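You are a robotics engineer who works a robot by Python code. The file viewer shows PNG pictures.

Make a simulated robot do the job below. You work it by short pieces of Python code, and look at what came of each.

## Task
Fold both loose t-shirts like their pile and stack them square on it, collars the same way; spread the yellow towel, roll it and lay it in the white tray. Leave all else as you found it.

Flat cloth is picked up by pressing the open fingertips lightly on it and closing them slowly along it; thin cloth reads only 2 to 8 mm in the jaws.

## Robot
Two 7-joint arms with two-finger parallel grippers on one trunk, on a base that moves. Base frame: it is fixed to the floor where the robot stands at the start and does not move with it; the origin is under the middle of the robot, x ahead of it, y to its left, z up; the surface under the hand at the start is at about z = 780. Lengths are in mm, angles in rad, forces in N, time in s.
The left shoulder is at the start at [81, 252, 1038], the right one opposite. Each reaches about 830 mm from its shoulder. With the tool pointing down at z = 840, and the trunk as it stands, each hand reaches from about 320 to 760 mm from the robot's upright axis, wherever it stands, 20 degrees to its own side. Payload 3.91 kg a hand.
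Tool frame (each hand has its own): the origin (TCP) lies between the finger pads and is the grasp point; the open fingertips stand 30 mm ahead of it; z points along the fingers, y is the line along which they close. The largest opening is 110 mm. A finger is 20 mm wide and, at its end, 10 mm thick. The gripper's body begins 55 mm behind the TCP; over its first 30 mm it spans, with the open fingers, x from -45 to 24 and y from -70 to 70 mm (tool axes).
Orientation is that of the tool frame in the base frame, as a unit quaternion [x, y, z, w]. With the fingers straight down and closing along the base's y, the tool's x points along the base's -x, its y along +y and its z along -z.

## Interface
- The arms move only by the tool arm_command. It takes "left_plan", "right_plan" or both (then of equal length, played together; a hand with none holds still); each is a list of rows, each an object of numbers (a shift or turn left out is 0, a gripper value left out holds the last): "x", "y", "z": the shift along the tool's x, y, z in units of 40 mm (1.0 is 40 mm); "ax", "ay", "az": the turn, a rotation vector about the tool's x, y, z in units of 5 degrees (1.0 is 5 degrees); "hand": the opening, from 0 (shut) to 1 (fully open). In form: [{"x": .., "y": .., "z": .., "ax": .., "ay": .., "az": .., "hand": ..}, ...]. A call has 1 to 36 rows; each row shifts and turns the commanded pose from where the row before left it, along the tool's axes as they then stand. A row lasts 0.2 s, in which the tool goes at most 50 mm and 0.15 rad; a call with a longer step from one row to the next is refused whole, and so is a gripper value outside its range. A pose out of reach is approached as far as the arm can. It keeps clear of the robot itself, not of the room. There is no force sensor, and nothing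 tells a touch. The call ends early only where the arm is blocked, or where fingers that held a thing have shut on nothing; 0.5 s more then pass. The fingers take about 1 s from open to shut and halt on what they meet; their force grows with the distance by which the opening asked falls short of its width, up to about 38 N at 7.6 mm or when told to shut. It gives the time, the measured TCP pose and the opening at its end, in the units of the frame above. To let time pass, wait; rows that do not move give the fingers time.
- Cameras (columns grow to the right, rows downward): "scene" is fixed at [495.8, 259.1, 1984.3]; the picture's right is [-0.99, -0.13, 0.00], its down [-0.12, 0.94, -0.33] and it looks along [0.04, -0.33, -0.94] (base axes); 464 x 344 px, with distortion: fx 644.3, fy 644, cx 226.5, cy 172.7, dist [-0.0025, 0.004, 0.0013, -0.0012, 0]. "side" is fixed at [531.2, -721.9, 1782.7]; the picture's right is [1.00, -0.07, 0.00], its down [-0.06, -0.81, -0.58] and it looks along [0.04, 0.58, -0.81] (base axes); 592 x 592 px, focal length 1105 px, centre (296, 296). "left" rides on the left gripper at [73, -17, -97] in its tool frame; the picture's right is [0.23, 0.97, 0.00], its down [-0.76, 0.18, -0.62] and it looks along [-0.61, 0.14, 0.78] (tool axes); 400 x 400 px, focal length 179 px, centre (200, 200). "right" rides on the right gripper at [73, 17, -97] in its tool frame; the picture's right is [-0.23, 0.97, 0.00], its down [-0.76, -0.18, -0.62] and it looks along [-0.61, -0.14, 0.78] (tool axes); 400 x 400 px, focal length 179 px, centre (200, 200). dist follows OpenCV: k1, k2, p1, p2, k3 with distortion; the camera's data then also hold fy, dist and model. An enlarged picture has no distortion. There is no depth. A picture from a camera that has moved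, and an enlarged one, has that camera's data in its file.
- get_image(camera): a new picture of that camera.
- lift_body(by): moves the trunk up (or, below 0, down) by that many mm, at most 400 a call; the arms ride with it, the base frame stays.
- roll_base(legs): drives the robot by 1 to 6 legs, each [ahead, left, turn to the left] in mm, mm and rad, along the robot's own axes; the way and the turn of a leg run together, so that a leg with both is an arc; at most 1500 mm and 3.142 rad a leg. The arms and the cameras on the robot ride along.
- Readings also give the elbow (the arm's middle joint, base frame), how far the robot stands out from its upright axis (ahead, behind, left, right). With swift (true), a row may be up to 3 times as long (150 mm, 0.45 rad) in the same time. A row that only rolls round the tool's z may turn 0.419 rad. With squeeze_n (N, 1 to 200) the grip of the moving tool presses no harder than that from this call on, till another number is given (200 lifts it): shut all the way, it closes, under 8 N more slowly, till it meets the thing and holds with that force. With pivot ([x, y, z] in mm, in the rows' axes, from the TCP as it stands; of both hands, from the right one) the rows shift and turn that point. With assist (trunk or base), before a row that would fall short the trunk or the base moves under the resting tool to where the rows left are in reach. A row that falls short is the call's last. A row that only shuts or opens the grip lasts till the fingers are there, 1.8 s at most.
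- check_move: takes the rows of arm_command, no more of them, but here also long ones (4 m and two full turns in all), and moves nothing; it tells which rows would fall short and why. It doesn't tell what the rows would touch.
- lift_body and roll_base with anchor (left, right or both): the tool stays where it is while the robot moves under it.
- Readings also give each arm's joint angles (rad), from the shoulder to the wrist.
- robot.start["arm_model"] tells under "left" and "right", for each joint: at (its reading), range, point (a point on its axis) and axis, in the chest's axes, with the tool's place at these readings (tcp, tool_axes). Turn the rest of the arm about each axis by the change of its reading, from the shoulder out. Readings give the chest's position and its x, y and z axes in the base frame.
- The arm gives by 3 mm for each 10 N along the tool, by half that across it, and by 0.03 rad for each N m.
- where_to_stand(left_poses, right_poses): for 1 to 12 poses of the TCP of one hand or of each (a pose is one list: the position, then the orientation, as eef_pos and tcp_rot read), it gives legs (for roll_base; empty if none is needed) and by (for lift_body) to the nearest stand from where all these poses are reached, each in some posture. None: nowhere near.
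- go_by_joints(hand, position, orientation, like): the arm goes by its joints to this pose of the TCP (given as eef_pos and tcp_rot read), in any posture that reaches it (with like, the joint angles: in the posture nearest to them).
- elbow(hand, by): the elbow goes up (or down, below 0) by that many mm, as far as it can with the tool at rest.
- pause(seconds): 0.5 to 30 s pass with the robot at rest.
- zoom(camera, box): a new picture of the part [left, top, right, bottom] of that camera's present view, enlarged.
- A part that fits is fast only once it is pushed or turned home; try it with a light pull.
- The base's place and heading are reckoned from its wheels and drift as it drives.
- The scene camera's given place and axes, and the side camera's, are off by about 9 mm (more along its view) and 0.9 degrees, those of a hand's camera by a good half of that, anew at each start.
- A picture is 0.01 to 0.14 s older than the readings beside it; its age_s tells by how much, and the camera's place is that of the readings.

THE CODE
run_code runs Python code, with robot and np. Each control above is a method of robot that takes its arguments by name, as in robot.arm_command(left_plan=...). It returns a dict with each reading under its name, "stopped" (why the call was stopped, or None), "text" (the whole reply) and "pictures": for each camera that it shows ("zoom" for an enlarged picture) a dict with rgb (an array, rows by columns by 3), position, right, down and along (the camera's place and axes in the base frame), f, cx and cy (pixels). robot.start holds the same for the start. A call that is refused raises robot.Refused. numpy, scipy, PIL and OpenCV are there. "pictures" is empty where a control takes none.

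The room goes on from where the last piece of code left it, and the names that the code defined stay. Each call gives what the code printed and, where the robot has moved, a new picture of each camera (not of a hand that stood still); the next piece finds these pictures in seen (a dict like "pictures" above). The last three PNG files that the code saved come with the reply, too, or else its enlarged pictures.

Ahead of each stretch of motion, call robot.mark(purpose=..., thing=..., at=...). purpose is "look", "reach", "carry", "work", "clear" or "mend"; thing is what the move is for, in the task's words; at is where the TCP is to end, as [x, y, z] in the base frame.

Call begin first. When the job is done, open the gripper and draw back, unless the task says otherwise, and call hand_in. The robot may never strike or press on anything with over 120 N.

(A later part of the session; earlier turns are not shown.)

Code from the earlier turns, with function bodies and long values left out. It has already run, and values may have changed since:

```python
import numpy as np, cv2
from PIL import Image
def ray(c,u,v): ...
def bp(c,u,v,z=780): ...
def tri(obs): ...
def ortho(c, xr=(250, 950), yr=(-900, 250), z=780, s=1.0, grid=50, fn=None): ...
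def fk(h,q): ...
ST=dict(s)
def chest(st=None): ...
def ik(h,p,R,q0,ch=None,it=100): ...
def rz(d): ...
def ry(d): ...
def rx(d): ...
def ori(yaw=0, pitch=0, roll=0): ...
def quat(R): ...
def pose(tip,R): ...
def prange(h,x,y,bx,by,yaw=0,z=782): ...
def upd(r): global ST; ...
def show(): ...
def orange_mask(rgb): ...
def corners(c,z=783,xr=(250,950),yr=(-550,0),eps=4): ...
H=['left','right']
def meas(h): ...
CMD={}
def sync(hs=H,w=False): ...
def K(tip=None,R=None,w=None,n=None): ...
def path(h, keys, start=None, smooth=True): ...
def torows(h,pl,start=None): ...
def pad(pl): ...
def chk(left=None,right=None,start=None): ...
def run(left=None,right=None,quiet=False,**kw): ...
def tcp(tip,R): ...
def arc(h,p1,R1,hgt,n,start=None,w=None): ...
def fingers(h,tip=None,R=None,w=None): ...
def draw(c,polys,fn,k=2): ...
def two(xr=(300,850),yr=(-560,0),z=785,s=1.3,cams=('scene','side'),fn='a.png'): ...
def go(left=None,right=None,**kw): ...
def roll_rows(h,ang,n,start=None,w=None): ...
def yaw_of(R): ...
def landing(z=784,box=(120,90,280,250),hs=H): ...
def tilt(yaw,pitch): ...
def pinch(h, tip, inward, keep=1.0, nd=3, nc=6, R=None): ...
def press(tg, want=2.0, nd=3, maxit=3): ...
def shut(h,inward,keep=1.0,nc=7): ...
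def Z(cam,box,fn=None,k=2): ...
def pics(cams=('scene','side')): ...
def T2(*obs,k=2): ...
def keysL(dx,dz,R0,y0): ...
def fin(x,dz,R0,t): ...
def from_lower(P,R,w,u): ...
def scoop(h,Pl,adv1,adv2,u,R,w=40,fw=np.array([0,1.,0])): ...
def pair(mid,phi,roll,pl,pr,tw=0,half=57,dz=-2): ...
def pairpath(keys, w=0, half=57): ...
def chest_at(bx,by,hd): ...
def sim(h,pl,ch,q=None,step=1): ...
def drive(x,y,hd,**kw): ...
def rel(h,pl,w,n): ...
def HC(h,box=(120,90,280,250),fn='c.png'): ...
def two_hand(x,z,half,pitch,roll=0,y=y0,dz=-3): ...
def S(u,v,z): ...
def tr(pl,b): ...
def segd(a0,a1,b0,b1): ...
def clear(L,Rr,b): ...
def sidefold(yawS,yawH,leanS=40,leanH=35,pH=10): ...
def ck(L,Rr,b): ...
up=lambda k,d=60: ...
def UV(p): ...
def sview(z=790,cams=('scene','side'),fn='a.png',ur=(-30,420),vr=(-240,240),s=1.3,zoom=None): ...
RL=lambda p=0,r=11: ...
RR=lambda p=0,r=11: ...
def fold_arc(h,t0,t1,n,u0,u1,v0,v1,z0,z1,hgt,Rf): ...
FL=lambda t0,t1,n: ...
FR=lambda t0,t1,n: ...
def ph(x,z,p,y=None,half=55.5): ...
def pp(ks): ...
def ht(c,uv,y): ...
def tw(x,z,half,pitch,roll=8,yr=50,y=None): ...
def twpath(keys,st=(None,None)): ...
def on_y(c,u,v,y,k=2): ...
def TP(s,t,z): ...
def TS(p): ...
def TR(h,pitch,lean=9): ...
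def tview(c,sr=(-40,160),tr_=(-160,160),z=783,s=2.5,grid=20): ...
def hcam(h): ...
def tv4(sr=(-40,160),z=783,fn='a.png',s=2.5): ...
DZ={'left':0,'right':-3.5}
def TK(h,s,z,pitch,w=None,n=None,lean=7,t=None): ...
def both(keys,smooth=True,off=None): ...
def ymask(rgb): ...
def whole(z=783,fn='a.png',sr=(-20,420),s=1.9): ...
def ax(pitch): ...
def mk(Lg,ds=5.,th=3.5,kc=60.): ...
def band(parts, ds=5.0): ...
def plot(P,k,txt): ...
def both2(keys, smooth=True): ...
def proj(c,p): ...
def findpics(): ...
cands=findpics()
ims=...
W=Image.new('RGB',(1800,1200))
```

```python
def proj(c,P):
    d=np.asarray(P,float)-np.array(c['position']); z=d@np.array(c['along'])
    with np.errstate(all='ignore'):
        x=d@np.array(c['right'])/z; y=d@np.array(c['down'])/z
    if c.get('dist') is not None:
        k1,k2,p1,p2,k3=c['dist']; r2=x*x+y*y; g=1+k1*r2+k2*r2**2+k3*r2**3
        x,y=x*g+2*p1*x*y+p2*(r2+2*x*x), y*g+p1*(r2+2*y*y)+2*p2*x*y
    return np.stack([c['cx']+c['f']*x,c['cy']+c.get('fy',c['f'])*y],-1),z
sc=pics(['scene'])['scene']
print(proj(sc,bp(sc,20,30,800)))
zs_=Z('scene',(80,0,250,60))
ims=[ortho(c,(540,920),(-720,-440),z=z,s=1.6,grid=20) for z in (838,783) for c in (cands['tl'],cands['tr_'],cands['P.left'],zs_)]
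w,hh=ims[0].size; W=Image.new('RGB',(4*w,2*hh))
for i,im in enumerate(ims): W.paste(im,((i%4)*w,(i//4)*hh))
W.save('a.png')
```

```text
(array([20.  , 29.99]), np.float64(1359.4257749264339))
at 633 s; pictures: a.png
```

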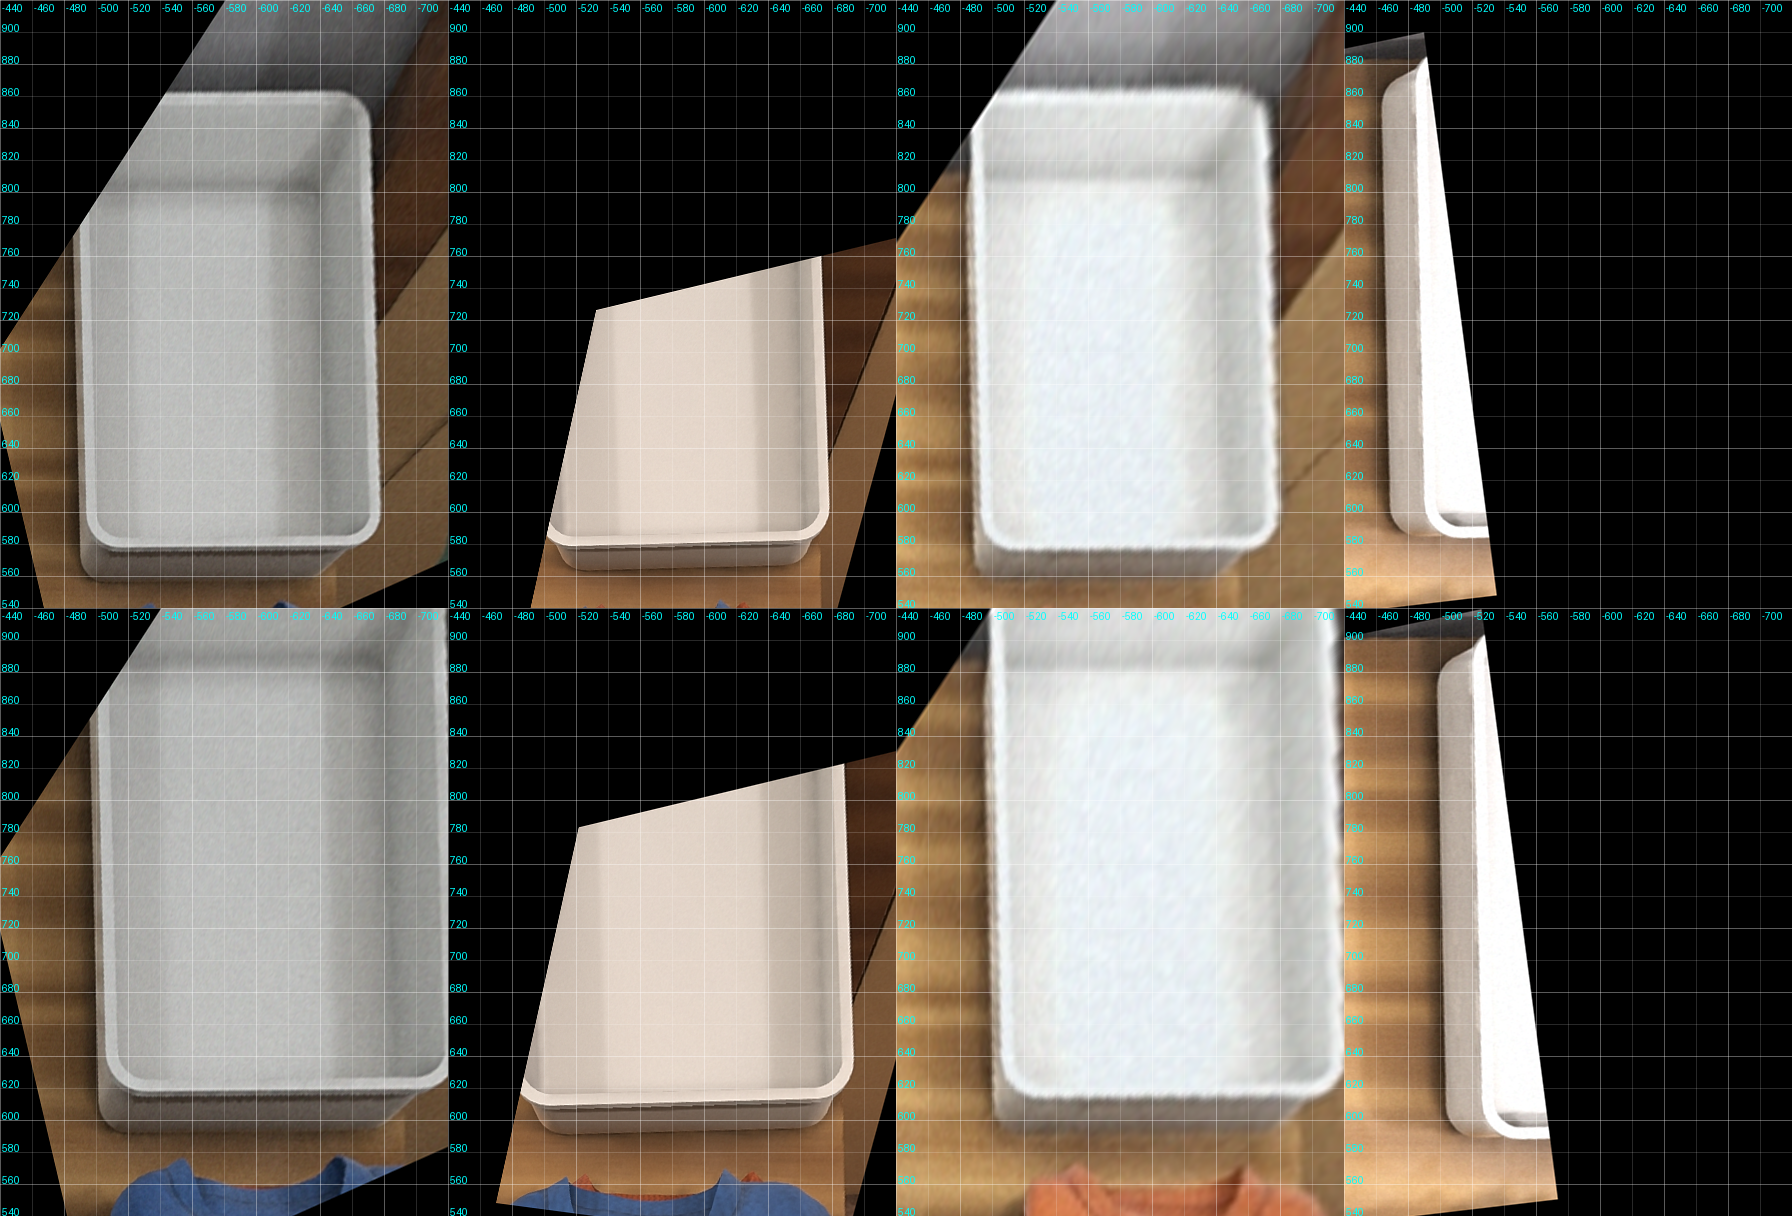

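```python
OT=TP(226.5,-16,0); FT=-12.2
print(OT)
def FR(ft,pitch,lam): return rz(ft)@ry(-pitch)@rx(lam)@ori(-90,0)   # lam>0: fingers point to +t (left)
def pose(O,ft,s,t,z,pitch,lam,w=None,n=None): return K(np.array([O[0],O[1],0.])+rz(ft)@np.array([s,t,0.])+[0,0,z],FR(ft,pitch,lam),w,n)
def test(ftf,tl,trr,ll,lr,b,pitch=12,z=800):
    C=np.array([738,-589,0.]); O=C-rz(ftf)@[36,0,0]
    out=[]
    for h,t,lam in (('left',tl,ll),('right',trr,lr)):
        # start pose expressed in the world for the new base
        bx,by,bh=ST['robot x, y, heading']; A=rz(b[2]-np.degrees(bh))
        O0=A@(OT-[bx,by,0])+[b[0],b[1],0]; f0=FT+b[2]-np.degrees(bh)
        p0=CMD[h]; st=(A@(p0[0]-[bx,by,0])+[b[0],b[1],0],A@p0[1],p0[2])
        keys=[pose(O0,f0,10,t,900,pitch,lam,n=2)]
        for a in (.25,.5,.75,1): keys.append(pose(O0+(O-O0)*a,f0+(ftf-f0)*a,10,t,930,pitch,lam,n=3))
        keys+= [pose(O,ftf,35,t,840,pitch,lam,n=3),pose(O,ftf,8,t,z,pitch,lam,n=3)]
        out.append(path(h,keys,start=st))
    print(ftf,tl,trr,ll,lr,b); ck(out[0],out[1],b)
for b in [(60,-450,-25),(60,-550,-20),(60,-400,-35),(60,-650,-10)]:
    test(-88.7,66,-80,14,22,b)
for b in [(60,-450,15),(60,-600,15)]:
    test(91.3,76,-70,-14,-6,b)
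```

```text
[530.64 -41.77   0.  ]
-88.7 66 -80 14 22 (60, -450, -25)
right hand would fall short: row 13, 14, 15, 16, 17, 18, 19, 20 (row 13: the arm would meet the robot's body; short by 11.0 mm and 0.035 rad; no clear posture reaches the last pose from here; it does with the base -71.0 mm ahead and 71.0 to the left and the trunk moved by -150.0; with assist the robot looks for a place from whic
-88.7 66 -80 14 22 (60, -550, -20)
right hand would fall short: row 12, 13, 14, 15, 16, 17, 18, 19, 20 (row 12: the arm would meet the robot's body; short by 7.0 mm and 0.017 rad; no clear posture reaches the last pose from here; it does with the base 71.0 mm ahead and 71.0 to the left and the trunk moved by 150.0; with assist the robot looks for a place from whi
-88.7 66 -80 14 22 (60, -400, -35)
right hand would fall short: row 12, 13, 14, 15, 16, 17, 18, 19, 20 (row 12: the arm would meet the robot's body; short by 10.0 mm and 0.017 rad; no clear posture reaches the last pose from here; it does with the base 71.0 mm ahead and 71.0 to the left and the trunk moved by 150.0; with assist the robot looks for a place from wh
-88.7 66 -80 14 22 (60, -650, -10)
right hand would fall short: row 13, 14, 15, 16, 17, 18, 19, 20 (row 13: the arm would meet the robot's body; short by 36.0 mm and 0.105 rad; no clear posture reaches the last pose from here; it does with the base 71.0 mm ahead and 71.0 to the left and the trunk moved by 150.0; with assist the robot looks for a place from which 
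91.3 76 -70 -14 -6 (60, -450, 15)
left hand would fall short: row 10, 11, 12, 13, 14 (row 10: the arm would meet the robot's body; short by 33.0 mm and 0.122 rad; no clear posture reaches the last pose from here; it does with the base 212.0 mm ahead and -212.0 to the left; with assist the robot looks for a place from which the rows are in reach)
91.3 76 -70 -14 -6 (60, -600, 15)
left hand would fall short: row 12, 13, 14 (row 12: the arm would meet the robot's body; short by 17.0 mm and 0.07 rad; no clear posture reaches the last pose from here; it does with the base 71.0 mm ahead and -71.0 to the left and the trunk moved by 150.0; with assist the robot looks for a place from which the rows are in reach
at 633 s; pictures: scene, side
```

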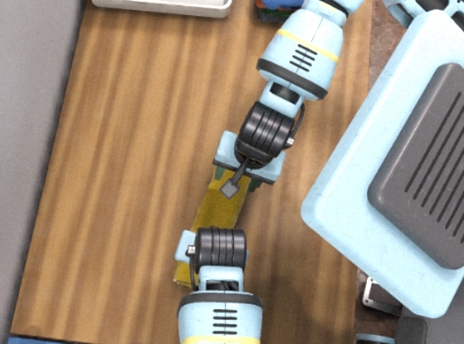

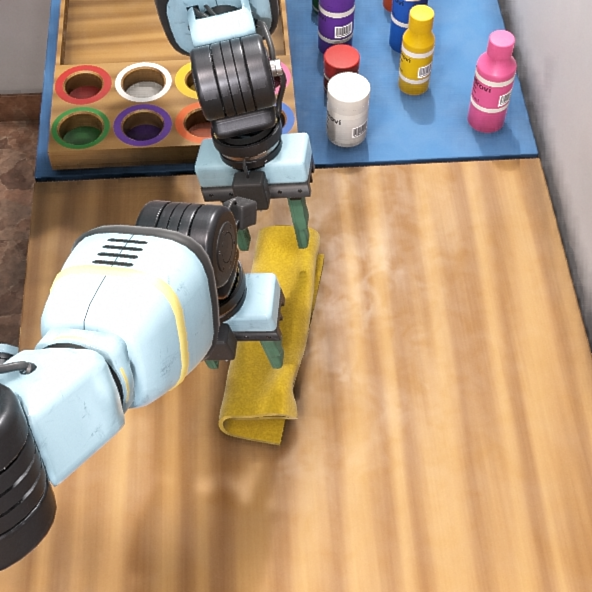

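```python
def ck2(L,Rr,b):
    pl,n=pad(dict(left=L,right=Rr))
    idx=np.unique(np.linspace(0,n-1,min(n,36)).round().astype(int))
    t=robot.check_move(**{h+'_plan':torows(h,tr([v[i] for i in idx],b)) for h,v in pl.items()})['text']
    import re
    return 'OK' if 'every row is in reach' in t else ' | '.join(re.findall(r'((?:left|right) hand would fall short: row [^(]*\([^;]*;[^;)]*)',t))
def test(ftf,tl,trr,ll,lr,b,pitch=12,z=800,dp=0):
    C=np.array([738,-589,0.]); O=C-rz(ftf)@[36,0,0]
    out=[]
    for h,t,lam,pp in (('left',tl,ll,pitch+dp),('right',trr,lr,pitch-dp)):
        bx,by,bh=ST['robot x, y, heading']; A=rz(b[2]-np.degrees(bh))
        O0=A@(OT-[bx,by,0])+[b[0],b[1],0]; f0=FT+b[2]-np.degrees(bh)
        p0=CMD[h]; st=(A@(p0[0]-[bx,by,0])+[b[0],b[1],0],A@p0[1],p0[2])
        keys=[pose(O0,f0,10,t,900,pitch,lam,w=8,n=2)]
        for a in (.25,.5,.75,1): keys.append(pose(O0+(O-O0)*a,f0+(ftf-f0)*a,10,t,930,pitch+(pp-pitch)*a,lam,n=3))
        keys+= [pose(O,ftf,35,t,840,pp,lam,n=3),pose(O,ftf,8,t,z,pp,lam,n=3)]
        out.append(path(h,keys,start=st))
    print(ftf,tl,trr,ll,lr,b,dp,ck2(out[0],out[1],b))
for ll,lr in ((12,26),(10,30)):
  for b in [(60,-450,-25),(60,-300,-35),(60,-550,-20)]:
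    test(-88.7,66,-84,ll,lr,b)
for b in [(60,-450,-25),(60,-300,-35)]:
    test(-88.7,66,-84,14,22,b,dp=10)
    test(-88.7,75,-95,14,22,b)
```

```text
-88.7 66 -84 12 26 (60, -450, -25) 0 OK
-88.7 66 -84 12 26 (60, -300, -35) 0 OK
-88.7 66 -84 12 26 (60, -550, -20) 0 right hand would fall short: row 13, 14, 15, 16, 17, 18, 19, 20 (row 13: the arm would meet the robot's body; short by 33.0 mm and 0.087 rad
-88.7 66 -84 10 30 (60, -450, -25) 0 OK
-88.7 66 -84 10 30 (60, -300, -35) 0 OK
-88.7 66 -84 10 30 (60, -550, -20) 0 right hand would fall short: row 13, 14, 15, 16, 17, 18, 19, 20 (row 13: the arm would meet the robot's body; short by 24.0 mm and 0.052 rad
-88.7 66 -84 14 22 (60, -450, -25) 10 OK
-88.7 75 -95 14 22 (60, -450, -25) 0 right hand would fall short: row 14 (row 14: the arm would meet the robot's body; short by 16.0 mm and 0.087 rad
-88.7 66 -84 14 22 (60, -300, -35) 10 OK
-88.7 75 -95 14 22 (60, -300, -35) 0 OK
at 633 s; pictures: scene, side
```

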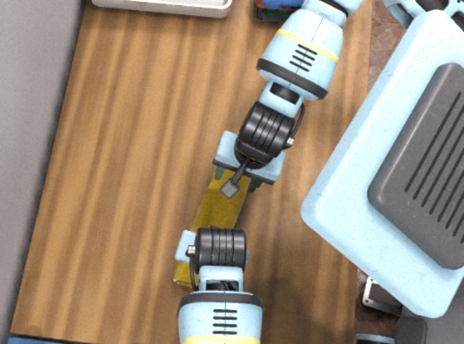

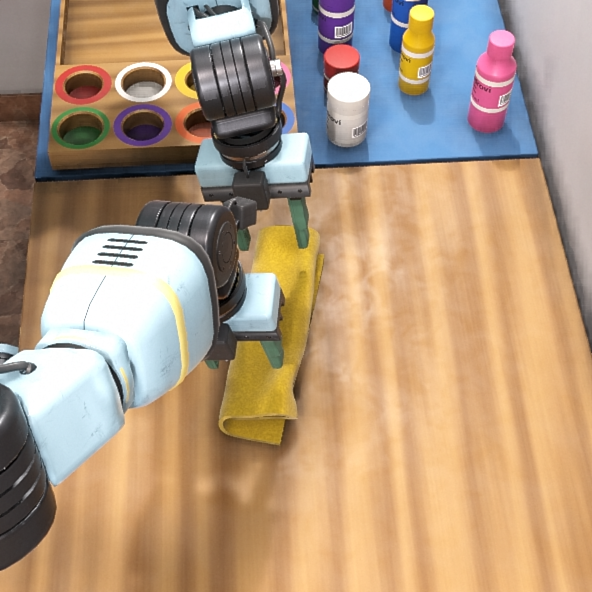

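```python
P_=pics(['scene','left','right'])
Z('scene',(300,100,464,344),'b.png')
ims=[ortho(c,(-300,400),(-900,-100),z=z,s=0.7,grid=50) for z in (0,450) for c in (cands['P.left'],cands['P.right'])]
w,hh=ims[0].size; W=Image.new('RGB',(2*w,2*hh))
for i,im in enumerate(ims): W.paste(im,((i%2)*w,(i//2)*hh))
W.save('a.png')
print({k:robot.start[k] for k in robot.start if k not in('pictures','text','arm_model')})
```

```text
{'stopped': None, 'time': 0.0, 'left_eef_pos': [562.1, 192.5, 1045.1], 'left_tcp_rot': [0.004, 1.0, -0.001, -0.001], 'left_gripper_width': 109.9, 'left_joint angles': [2.653, 0.56, -1.74, 1.426, 1.972, -1.73, 0.853], 'left_elbow': [345.0, 403.9, 1174.9], 'right_eef_pos': [378.5, -209.1, 1007.6], 'right_tcp_rot': [-0.001, 1.0, 0.002, -0.003], 'right_gripper_width': 109.9, 'right_joint angles': [2.646, 0.915, -1.569, 2.211, -1.089, 1.696, -1.813], 'right_elbow': [281.0, -498.0, 1144.9], 'trunk travel left (down, up)': [-299.0, 215.0], 'robot x, y, heading': [1.8, 0.2, -0.002], 'stands out': [620.0, 320.0, 480.0, 560.0], 'chest position': [64.3, 0.1, 1049.4], 'chest axes': [[0.8325, 0.0, -0.5541], [0.0, 1.0, 0.0], [0.5541, 0.0, 0.8325]]}
at 633 s; pictures: b.png, a.png
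```

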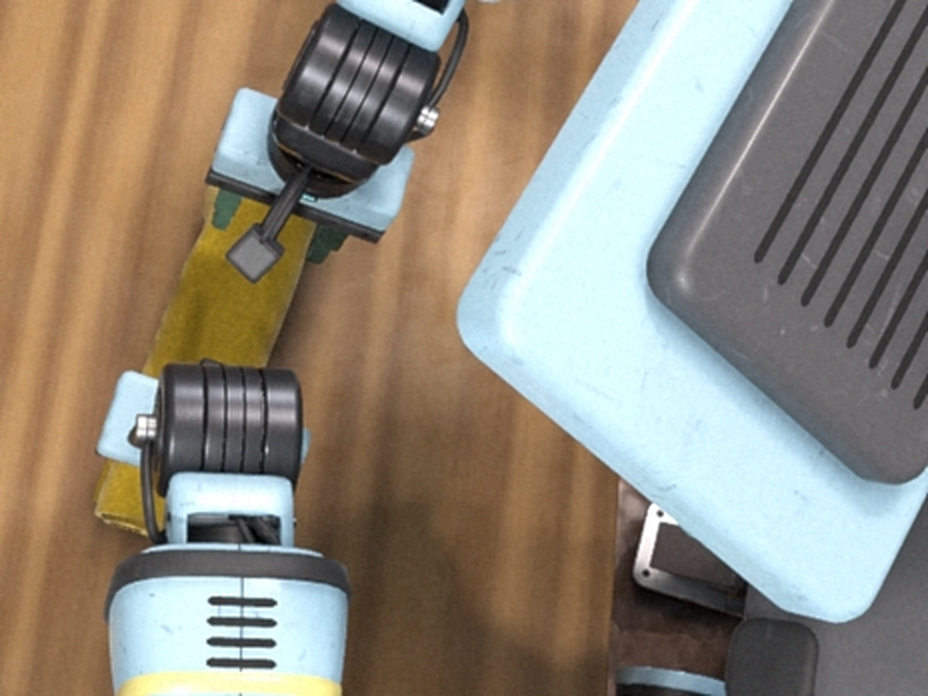

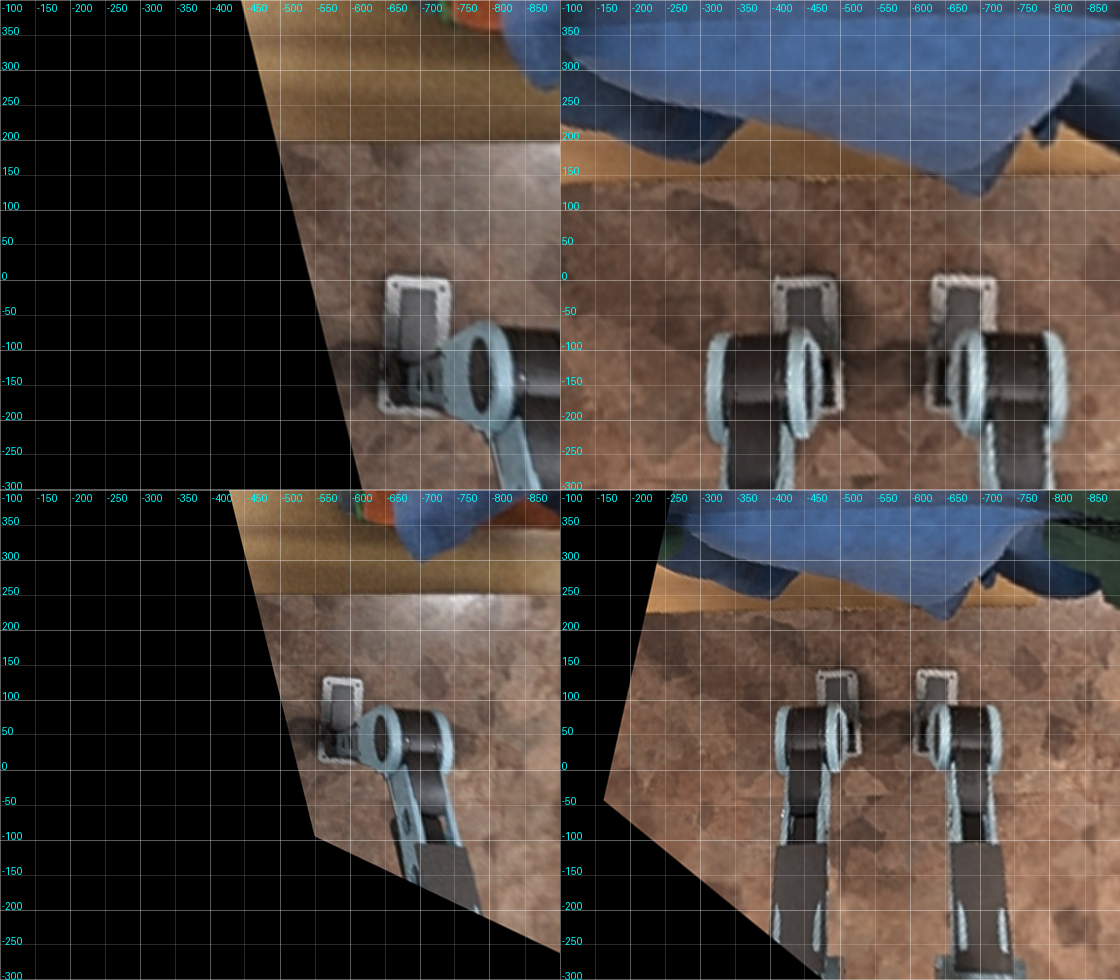

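```python
for b in [(25,-300,-35),(25,-350,-30),(25,-250,-40),(30,-400,-28),(35,-380,-22)]:
    test(-88.7,66,-80,12,26,b)
    test(-88.7,66,-80,12,22,b)
    test(-88.7,66,-80,12,26,b,pitch=0)
```

```text
-88.7 66 -80 12 26 (25, -300, -35) 0 left hand would fall short: row 14, 15, 16, 17, 18, 19 (row 14: the arm is stretched; short by 10.0 mm and 0.035 rad | right hand would fall short: row 14, 15, 16, 19, 20 (row 14: the arm would meet the robot's body; short by 16.0 mm and 0.07 rad
-88.7 66 -80 12 22 (25, -300, -35) 0 left hand would fall short: row 14, 15, 16, 17, 18, 19 (row 14: the arm is stretched; short by 10.0 mm and 0.035 rad | right hand would fall short: row 13, 14, 15, 16, 17, 18, 19, 20 (row 13: the arm would meet the robot's body; short by 11.0 mm and 0.017 rad
-88.7 66 -80 12 26 (25, -300, -35) 0 left hand would fall short: row 12, 13, 14, 15, 16, 17, 18, 19, 20 (row 12: the arm is stretched; short by 5.0 mm and 0.0 rad | right hand would fall short: row 14, 15 (row 14: the arm would meet the robot's body; short by 7.0 mm and 0.035 rad
-88.7 66 -80 12 26 (25, -350, -30) 0 left hand would fall short: row 15, 16, 17, 18 (row 15: the arm is stretched; short by 11.0 mm and 0.0 rad | right hand would fall short: row 14 (row 14: the arm would meet the robot's body; short by 8.0 mm and 0.035 rad
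-88.7 66 -80 12 22 (25, -350, -30) 0 left hand would fall short: row 15, 16, 17, 18 (row 15: the arm is stretched; short by 11.0 mm and 0.0 rad | right hand would fall short: row 14, 15, 16, 20 (row 14: the arm would meet the robot's body; short by 15.0 mm and 0.07 rad
-88.7 66 -80 12 26 (25, -350, -30) 0 left hand would fall short: row 13, 14, 15, 16, 17, 18, 19, 20 (row 13: the arm is stretched; short by 27.0 mm and 0.07 rad
-88.7 66 -80 12 26 (25, -250, -40) 0 left hand would fall short: row 13, 14, 15, 16, 17, 18, 19, 20 (row 13: the arm is stretched; short by 3.0 mm and 0.0 rad | right hand would fall short: row 13, 14, 15, 16, 17, 18, 19, 20 (row 13: the arm would meet the robot's body; short by 31.0 mm and 0.052 rad
-88.7 66 -80 12 22 (25, -250, -40) 0 left hand would fall short: row 13, 14, 15, 16, 17, 18, 19, 20 (row 13: the arm is stretched; short by 3.0 mm and 0.0 rad | right hand would fall short: row 12, 13, 14, 15, 16, 17, 18, 19, 20 (row 12: the arm would meet the robot's body; short by 9.0 mm and 0.017 rad
-88.7 66 -80 12 26 (25, -250, -40) 0 left hand would fall short: row 12, 13, 14, 15, 16, 17, 18, 19, 20 (row 12: the arm is stretched; short by 15.0 mm and 0.017 rad | right hand would fall short: row 13, 14, 15, 16, 17, 18, 19, 20 (row 13: the arm would meet the robot's body; short by 27.0 mm and 0.052 rad
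-88.7 66 -80 12 26 (30, -400, -28) 0 right hand would fall short: row 13, 14, 15, 16, 17, 18, 19, 20 (row 13: the arm would meet the robot's body; short by 11.0 mm and 0.035 rad
-88.7 66 -80 12 22 (30, -400, -28) 0 right hand would fall short: row 13, 14, 15, 16, 17, 18, 19, 20 (row 13: the arm would meet the robot's body; short by 22.0 mm and 0.052 rad
-88.7 66 -80 12 26 (30, -400, -28) 0 left hand would fall short: row 14, 15, 16, 17, 18, 19 (row 14: the arm is stretched; short by 9.0 mm and 0.052 rad
-88.7 66 -80 12 26 (35, -380, -22) 0 left hand would fall short: row 14, 15, 16, 17, 18, 19, 20 (row 14: the arm is stretched; short by 14.0 mm and 0.087 rad
-88.7 66 -80 12 22 (35, -380, -22) 0 left hand would fall short: row 14, 15, 16, 17, 18, 19, 20 (row 14: the arm is stretched; short by 14.0 mm and 0.087 rad
-88.7 66 -80 12 26 (35, -380, -22) 0 left hand would fall short: row 12, 13, 14, 15, 16, 17, 18, 19, 20 (row 12: the arm is stretched; short by 12.0 mm and 0.035 rad
at 633 s; pictures: scene, side
```

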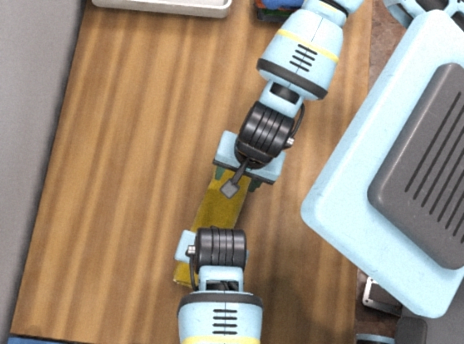

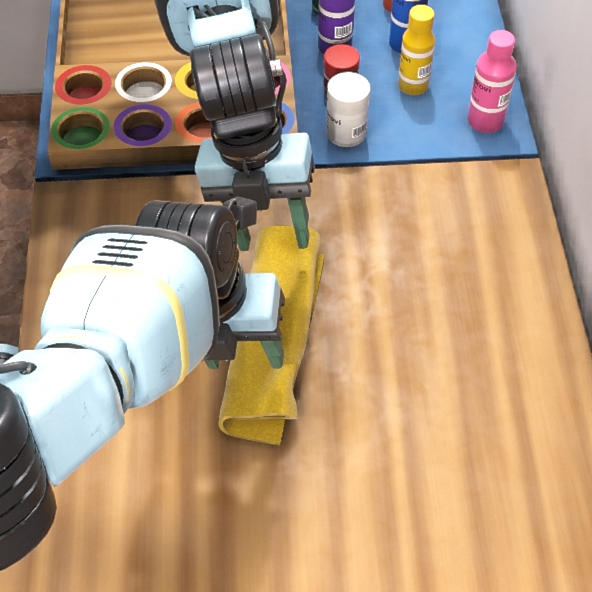

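```python
zc_=Z('scene',(300,100,464,344))
k=zc_['rgb'].shape[1]/928
bx,by,bh=ST['robot x, y, heading']
for uv in ((635,582),(650,505)):
    p=bp(zc_,uv[0]*k,uv[1]*k,10); print(np.round(p),np.round(rz(-np.degrees(bh))@(p-[bx,by,0])))
for b in [(40,-350,-30),(35,-320,-33),(45,-400,-26),(50,-420,-22)]:
    test(-88.7,64,-80,12,24,b,dp=8)
    test(-88.7,64,-80,12,24,b,pitch=16,dp=6)
    test(-88.7,64,-80,15,26,b,pitch=10,dp=8)
```

```text
[119. -57.  10.] [ 78. -73.  10.]
[ 107. -141.   10.] [  75. -158.   10.]
-88.7 64 -80 12 24 (40, -350, -30) 8 OK
-88.7 64 -80 12 24 (40, -350, -30) 6 OK
-88.7 64 -80 15 26 (40, -350, -30) 8 OK
-88.7 64 -80 12 24 (35, -320, -33) 8 OK
-88.7 64 -80 12 24 (35, -320, -33) 6 right hand would fall short: row 14, 15 (row 14: the arm would meet the robot's body; short by 8.0 mm and 0.035 rad
-88.7 64 -80 15 26 (35, -320, -33) 8 OK
-88.7 64 -80 12 24 (45, -400, -26) 8 OK
-88.7 64 -80 12 24 (45, -400, -26) 6 OK
-88.7 64 -80 15 26 (45, -400, -26) 8 OK
-88.7 64 -80 12 24 (50, -420, -22) 8 OK
-88.7 64 -80 12 24 (50, -420, -22) 6 OK
-88.7 64 -80 15 26 (50, -420, -22) 8 OK
at 633 s; pictures: scene, side, 1279_zoom.png
```

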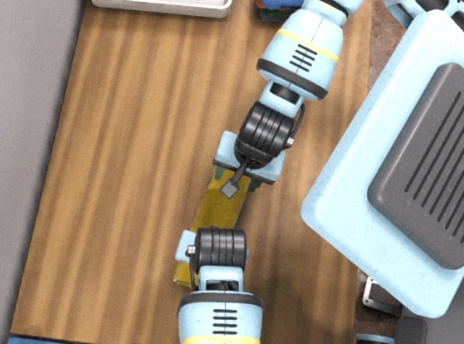

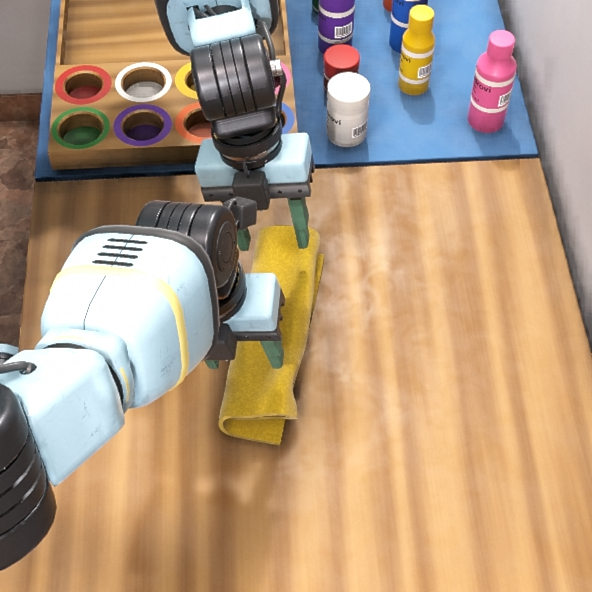

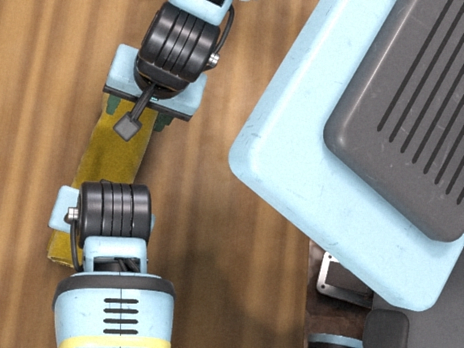

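```python
TT={'left':64,'right':-78}
LAM={'left':4,'right':16}
def HK(h,s,z,pitch,w=None,n=None,lam=None,O=None,ft=None,dt=0):
    return pose(OT if O is None else O,FT if ft is None else ft,s,TT[h]+dt,z+DZ[h],pitch,LAM[h] if lam is None else lam,w,n)
robot.mark(purpose='reach',thing='yellow towel',at=[float(v) for v in HK('left',10,828,12)[0]])
L,Rr=[path(h,[HK(h,22,822,12,56,3),HK(h,23,798,12,56,3)]) for h in H]
go(L,Rr)
tv4((-60,140),z=800)
HC('left',(100,50,300,250),'b.png'); HC('right',(100,50,300,250),'c.png')
```

```text
left tip [567.4  16.6 797.8] err [ 0.7  0.7 -0.2] rot err 0.3 w 57.0 q [ 2.35  0.31 -1.87  1.8   1.46 -1.33 -0.18]
right tip [ 537.2 -123.7  794.1] err [ 0.5 -0.8 -0.4] rot err 0.2 w 54.8 q [ 2.52  0.6  -2.12  2.05 -1.67  0.85 -0.02]
t 634.6 chest [111.1, 15.5, 1048.4]
at 635 s; pictures: scene, right, left, side, a.png, b.png, c.png
```

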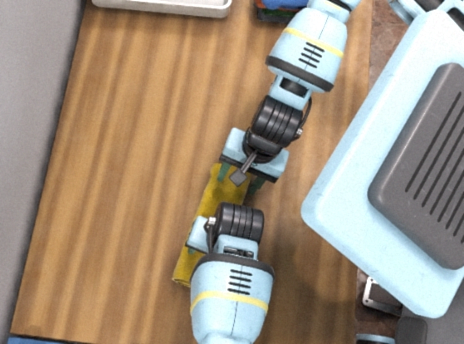

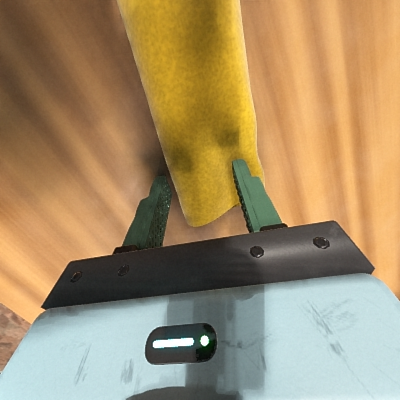

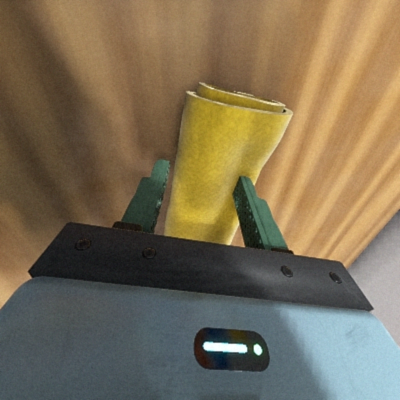

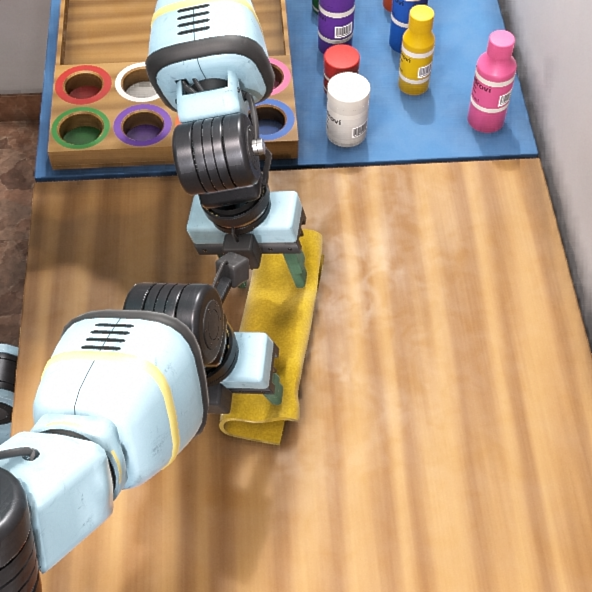

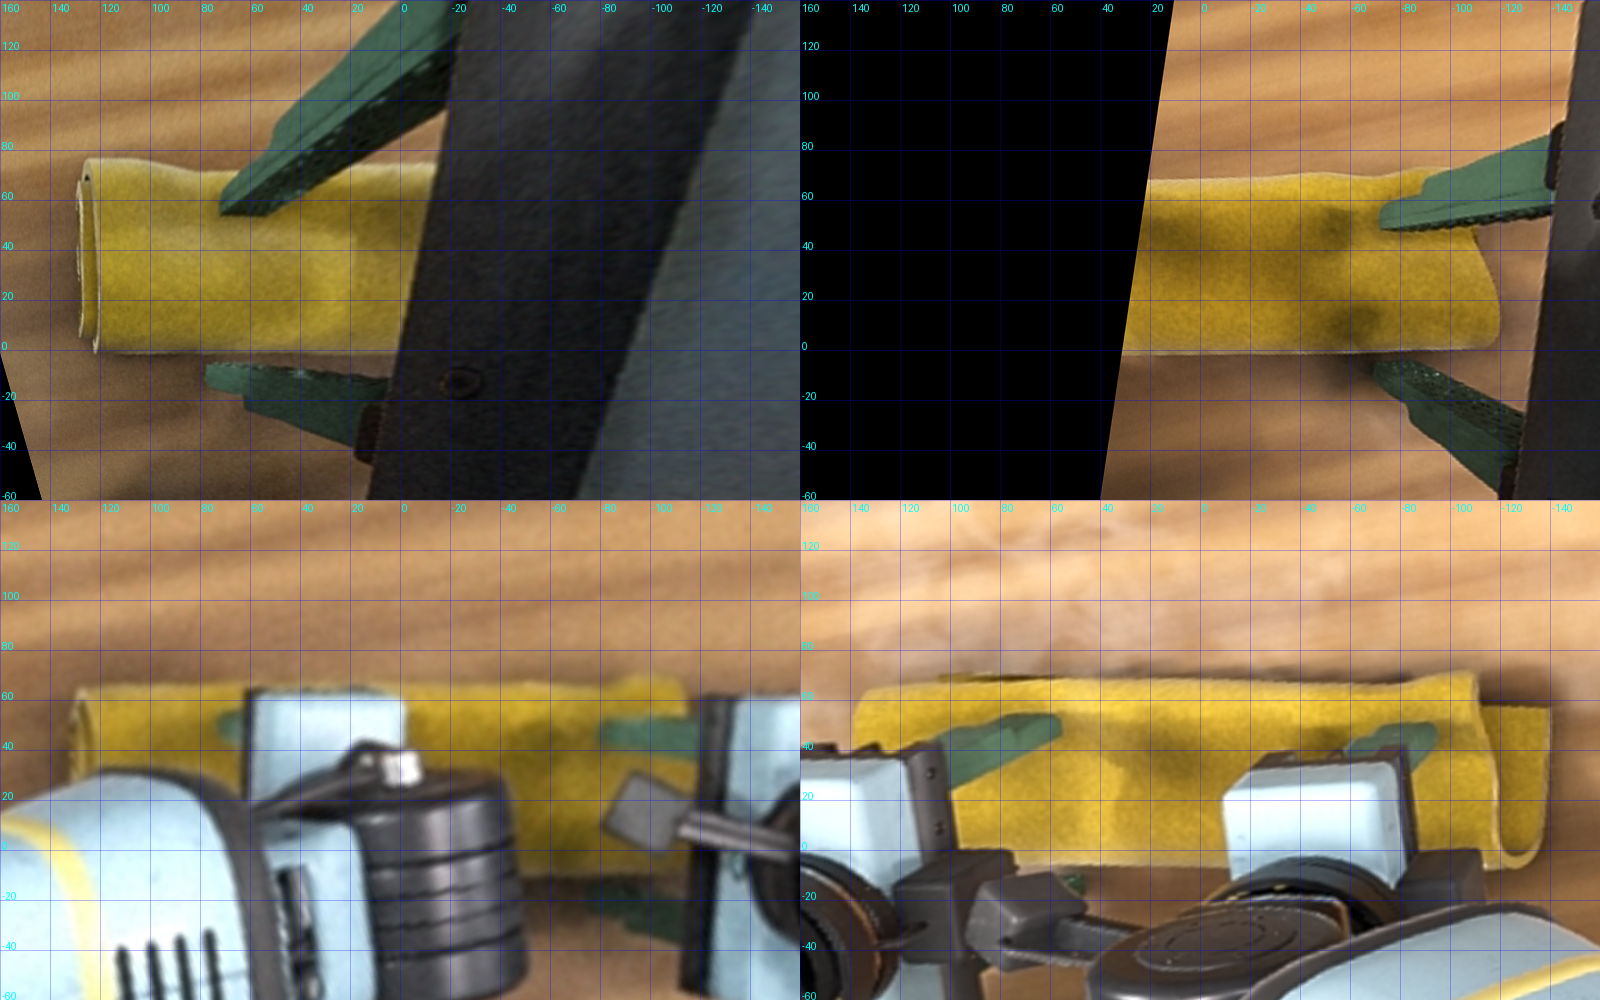

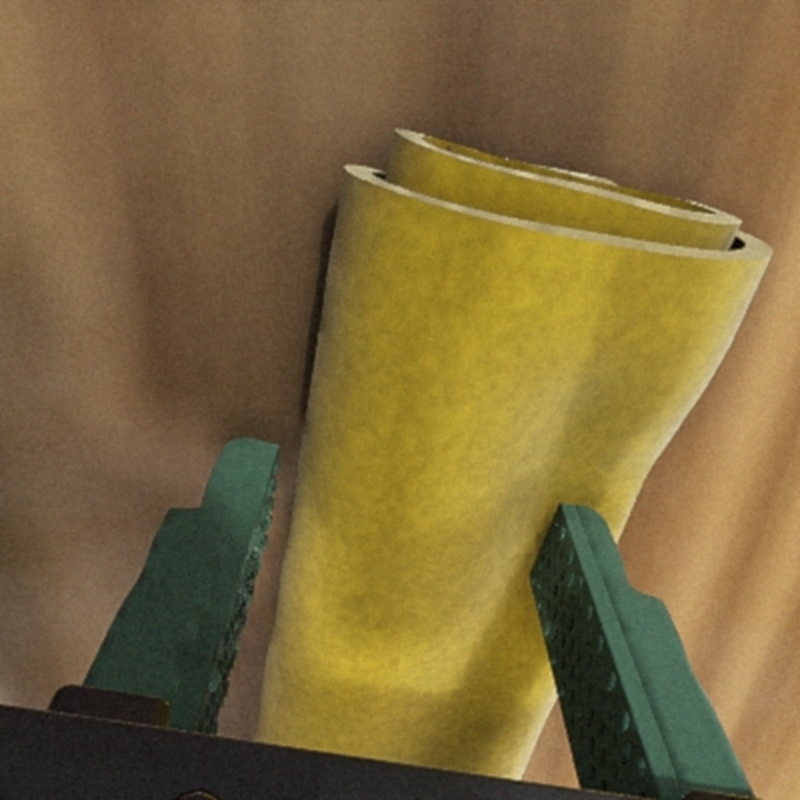

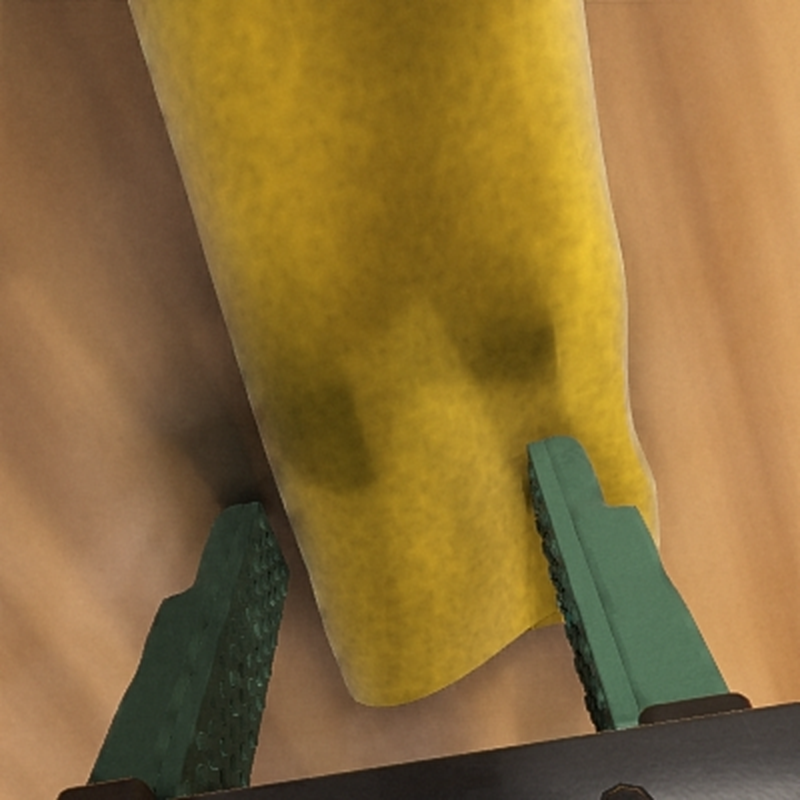

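```python
L,Rr=[path(h,[HK(h,20,796,12,36,3),HK(h,17,795.5,12,12,4),HK(h,17,796,12,0,2)],smooth=False) for h in H]
go(L,Rr)
tv4((-60,140),z=800)
HC('left',(100,50,300,250),'b.png'); HC('right',(100,50,300,250),'c.png')
```

```text
left tip [561.8  17.3 799.5] err [1.  0.1 3.5] rot err 0.7 w 13.3 q [ 2.35  0.32 -1.87  1.82  1.46 -1.32 -0.16]
right tip [ 531.5 -122.2  794.5] err [ 0.7 -0.6  2. ] rot err 0.4 w 13.7 q [ 2.52  0.6  -2.12  2.07 -1.69  0.85  0.01]
t 637.7 chest [110.3, 15.6, 1049.0]
at 638 s; pictures: scene, right, left, side, a.png, b.png, c.png
```

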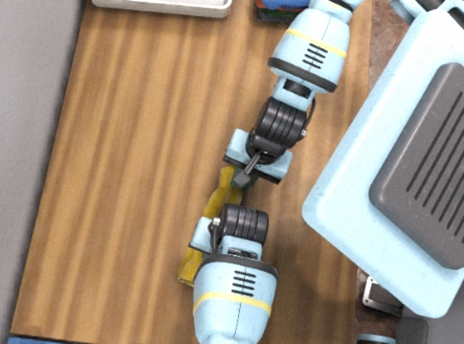

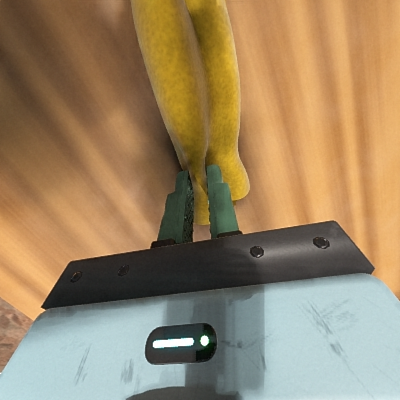

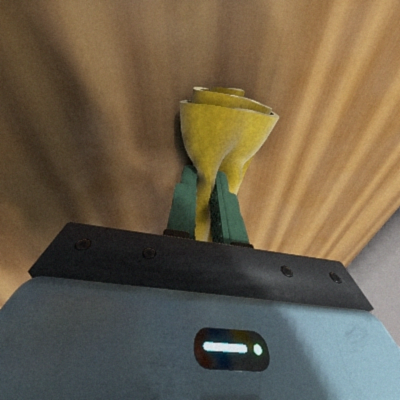

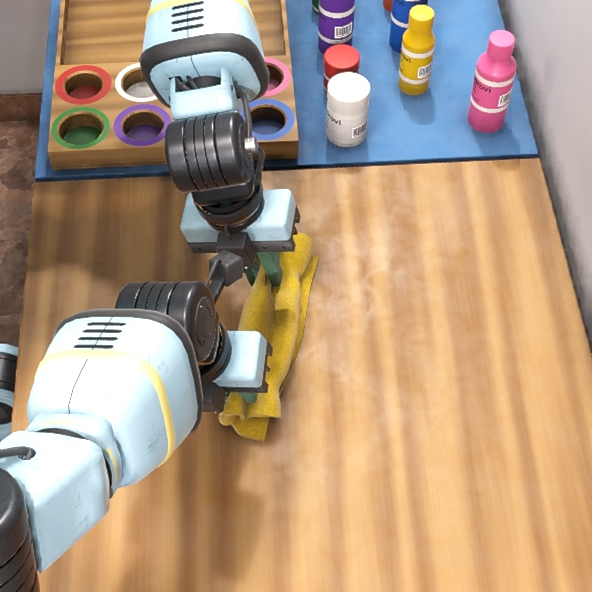

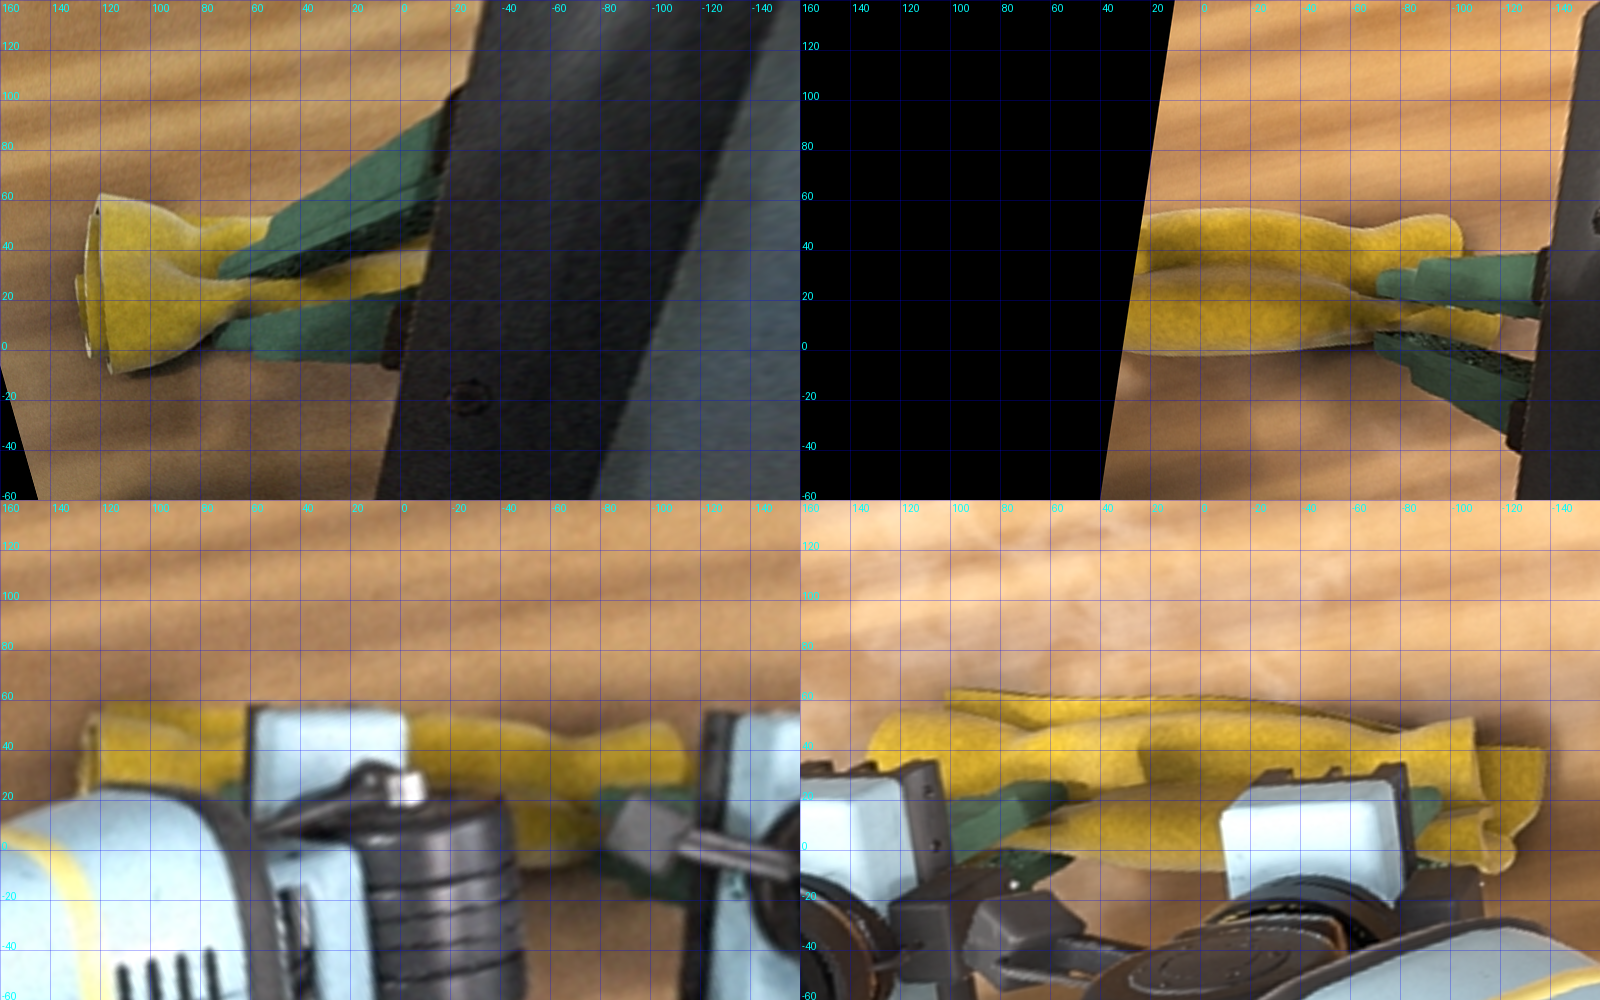

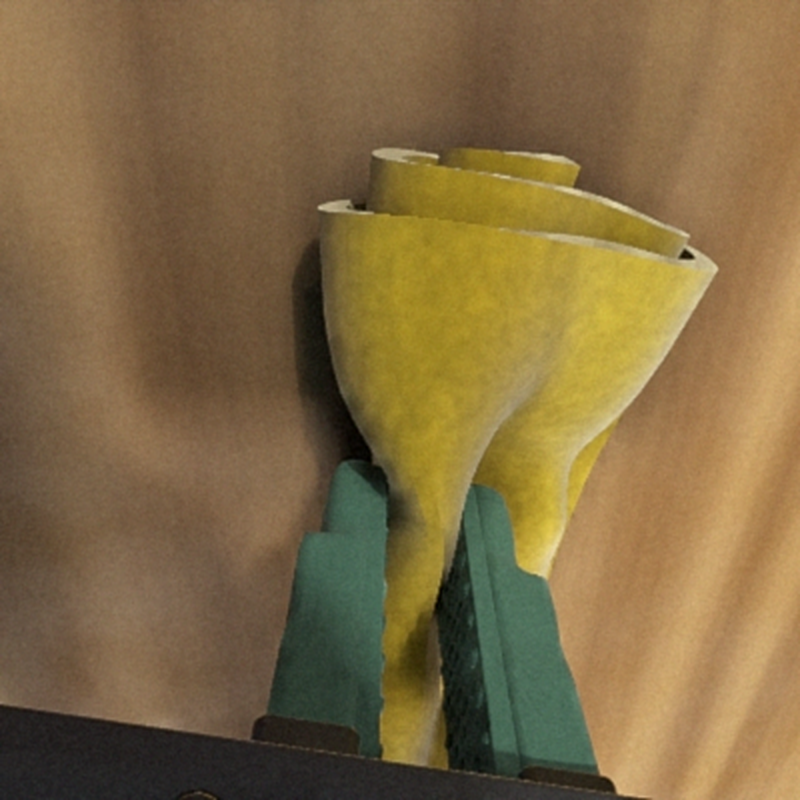

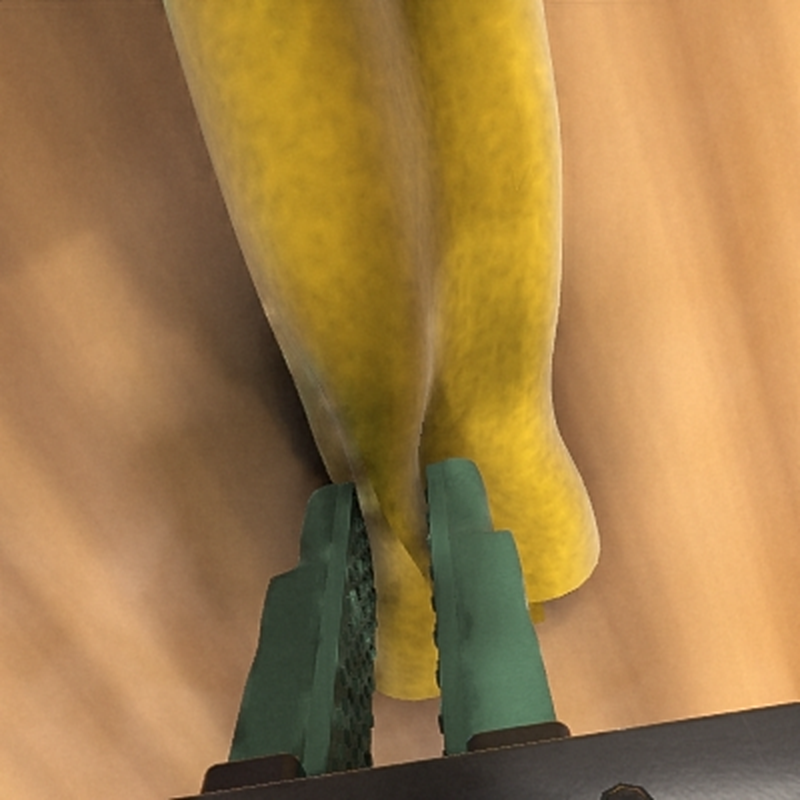

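```python
robot.mark(purpose='carry',thing='yellow towel',at=[804,-565,828])
L,Rr=[path(h,[HK(h,22,825,10,None,3,dt=(1 if h=='left' else -1)),HK(h,30,885,6,None,4,dt=(2 if h=='left' else -2))]) for h in H]
go(L,Rr)
HC('left',(100,50,300,250),'b.png'); HC('right',(100,50,300,250),'c.png'); Z('side',(190,240,350,420),'a.png')
```

```text
left tip [574.3  15.4 885.1] err [ 0.3 -1.   0.1] rot err 0.5 w 12.9 q [ 2.46  0.3  -1.75  1.66  1.72 -1.48 -0.35]
right tip [ 543.6 -126.2  881.8] err [0.5 0.1 0.3] rot err 0.2 w 12.9 q [ 2.63  0.63 -1.98  1.93 -1.29  1.03 -0.27]
t 639.6 chest [111.1, 15.5, 1049.0]
at 641 s; pictures: scene, right, left, side, b.png, c.png, a.png
```

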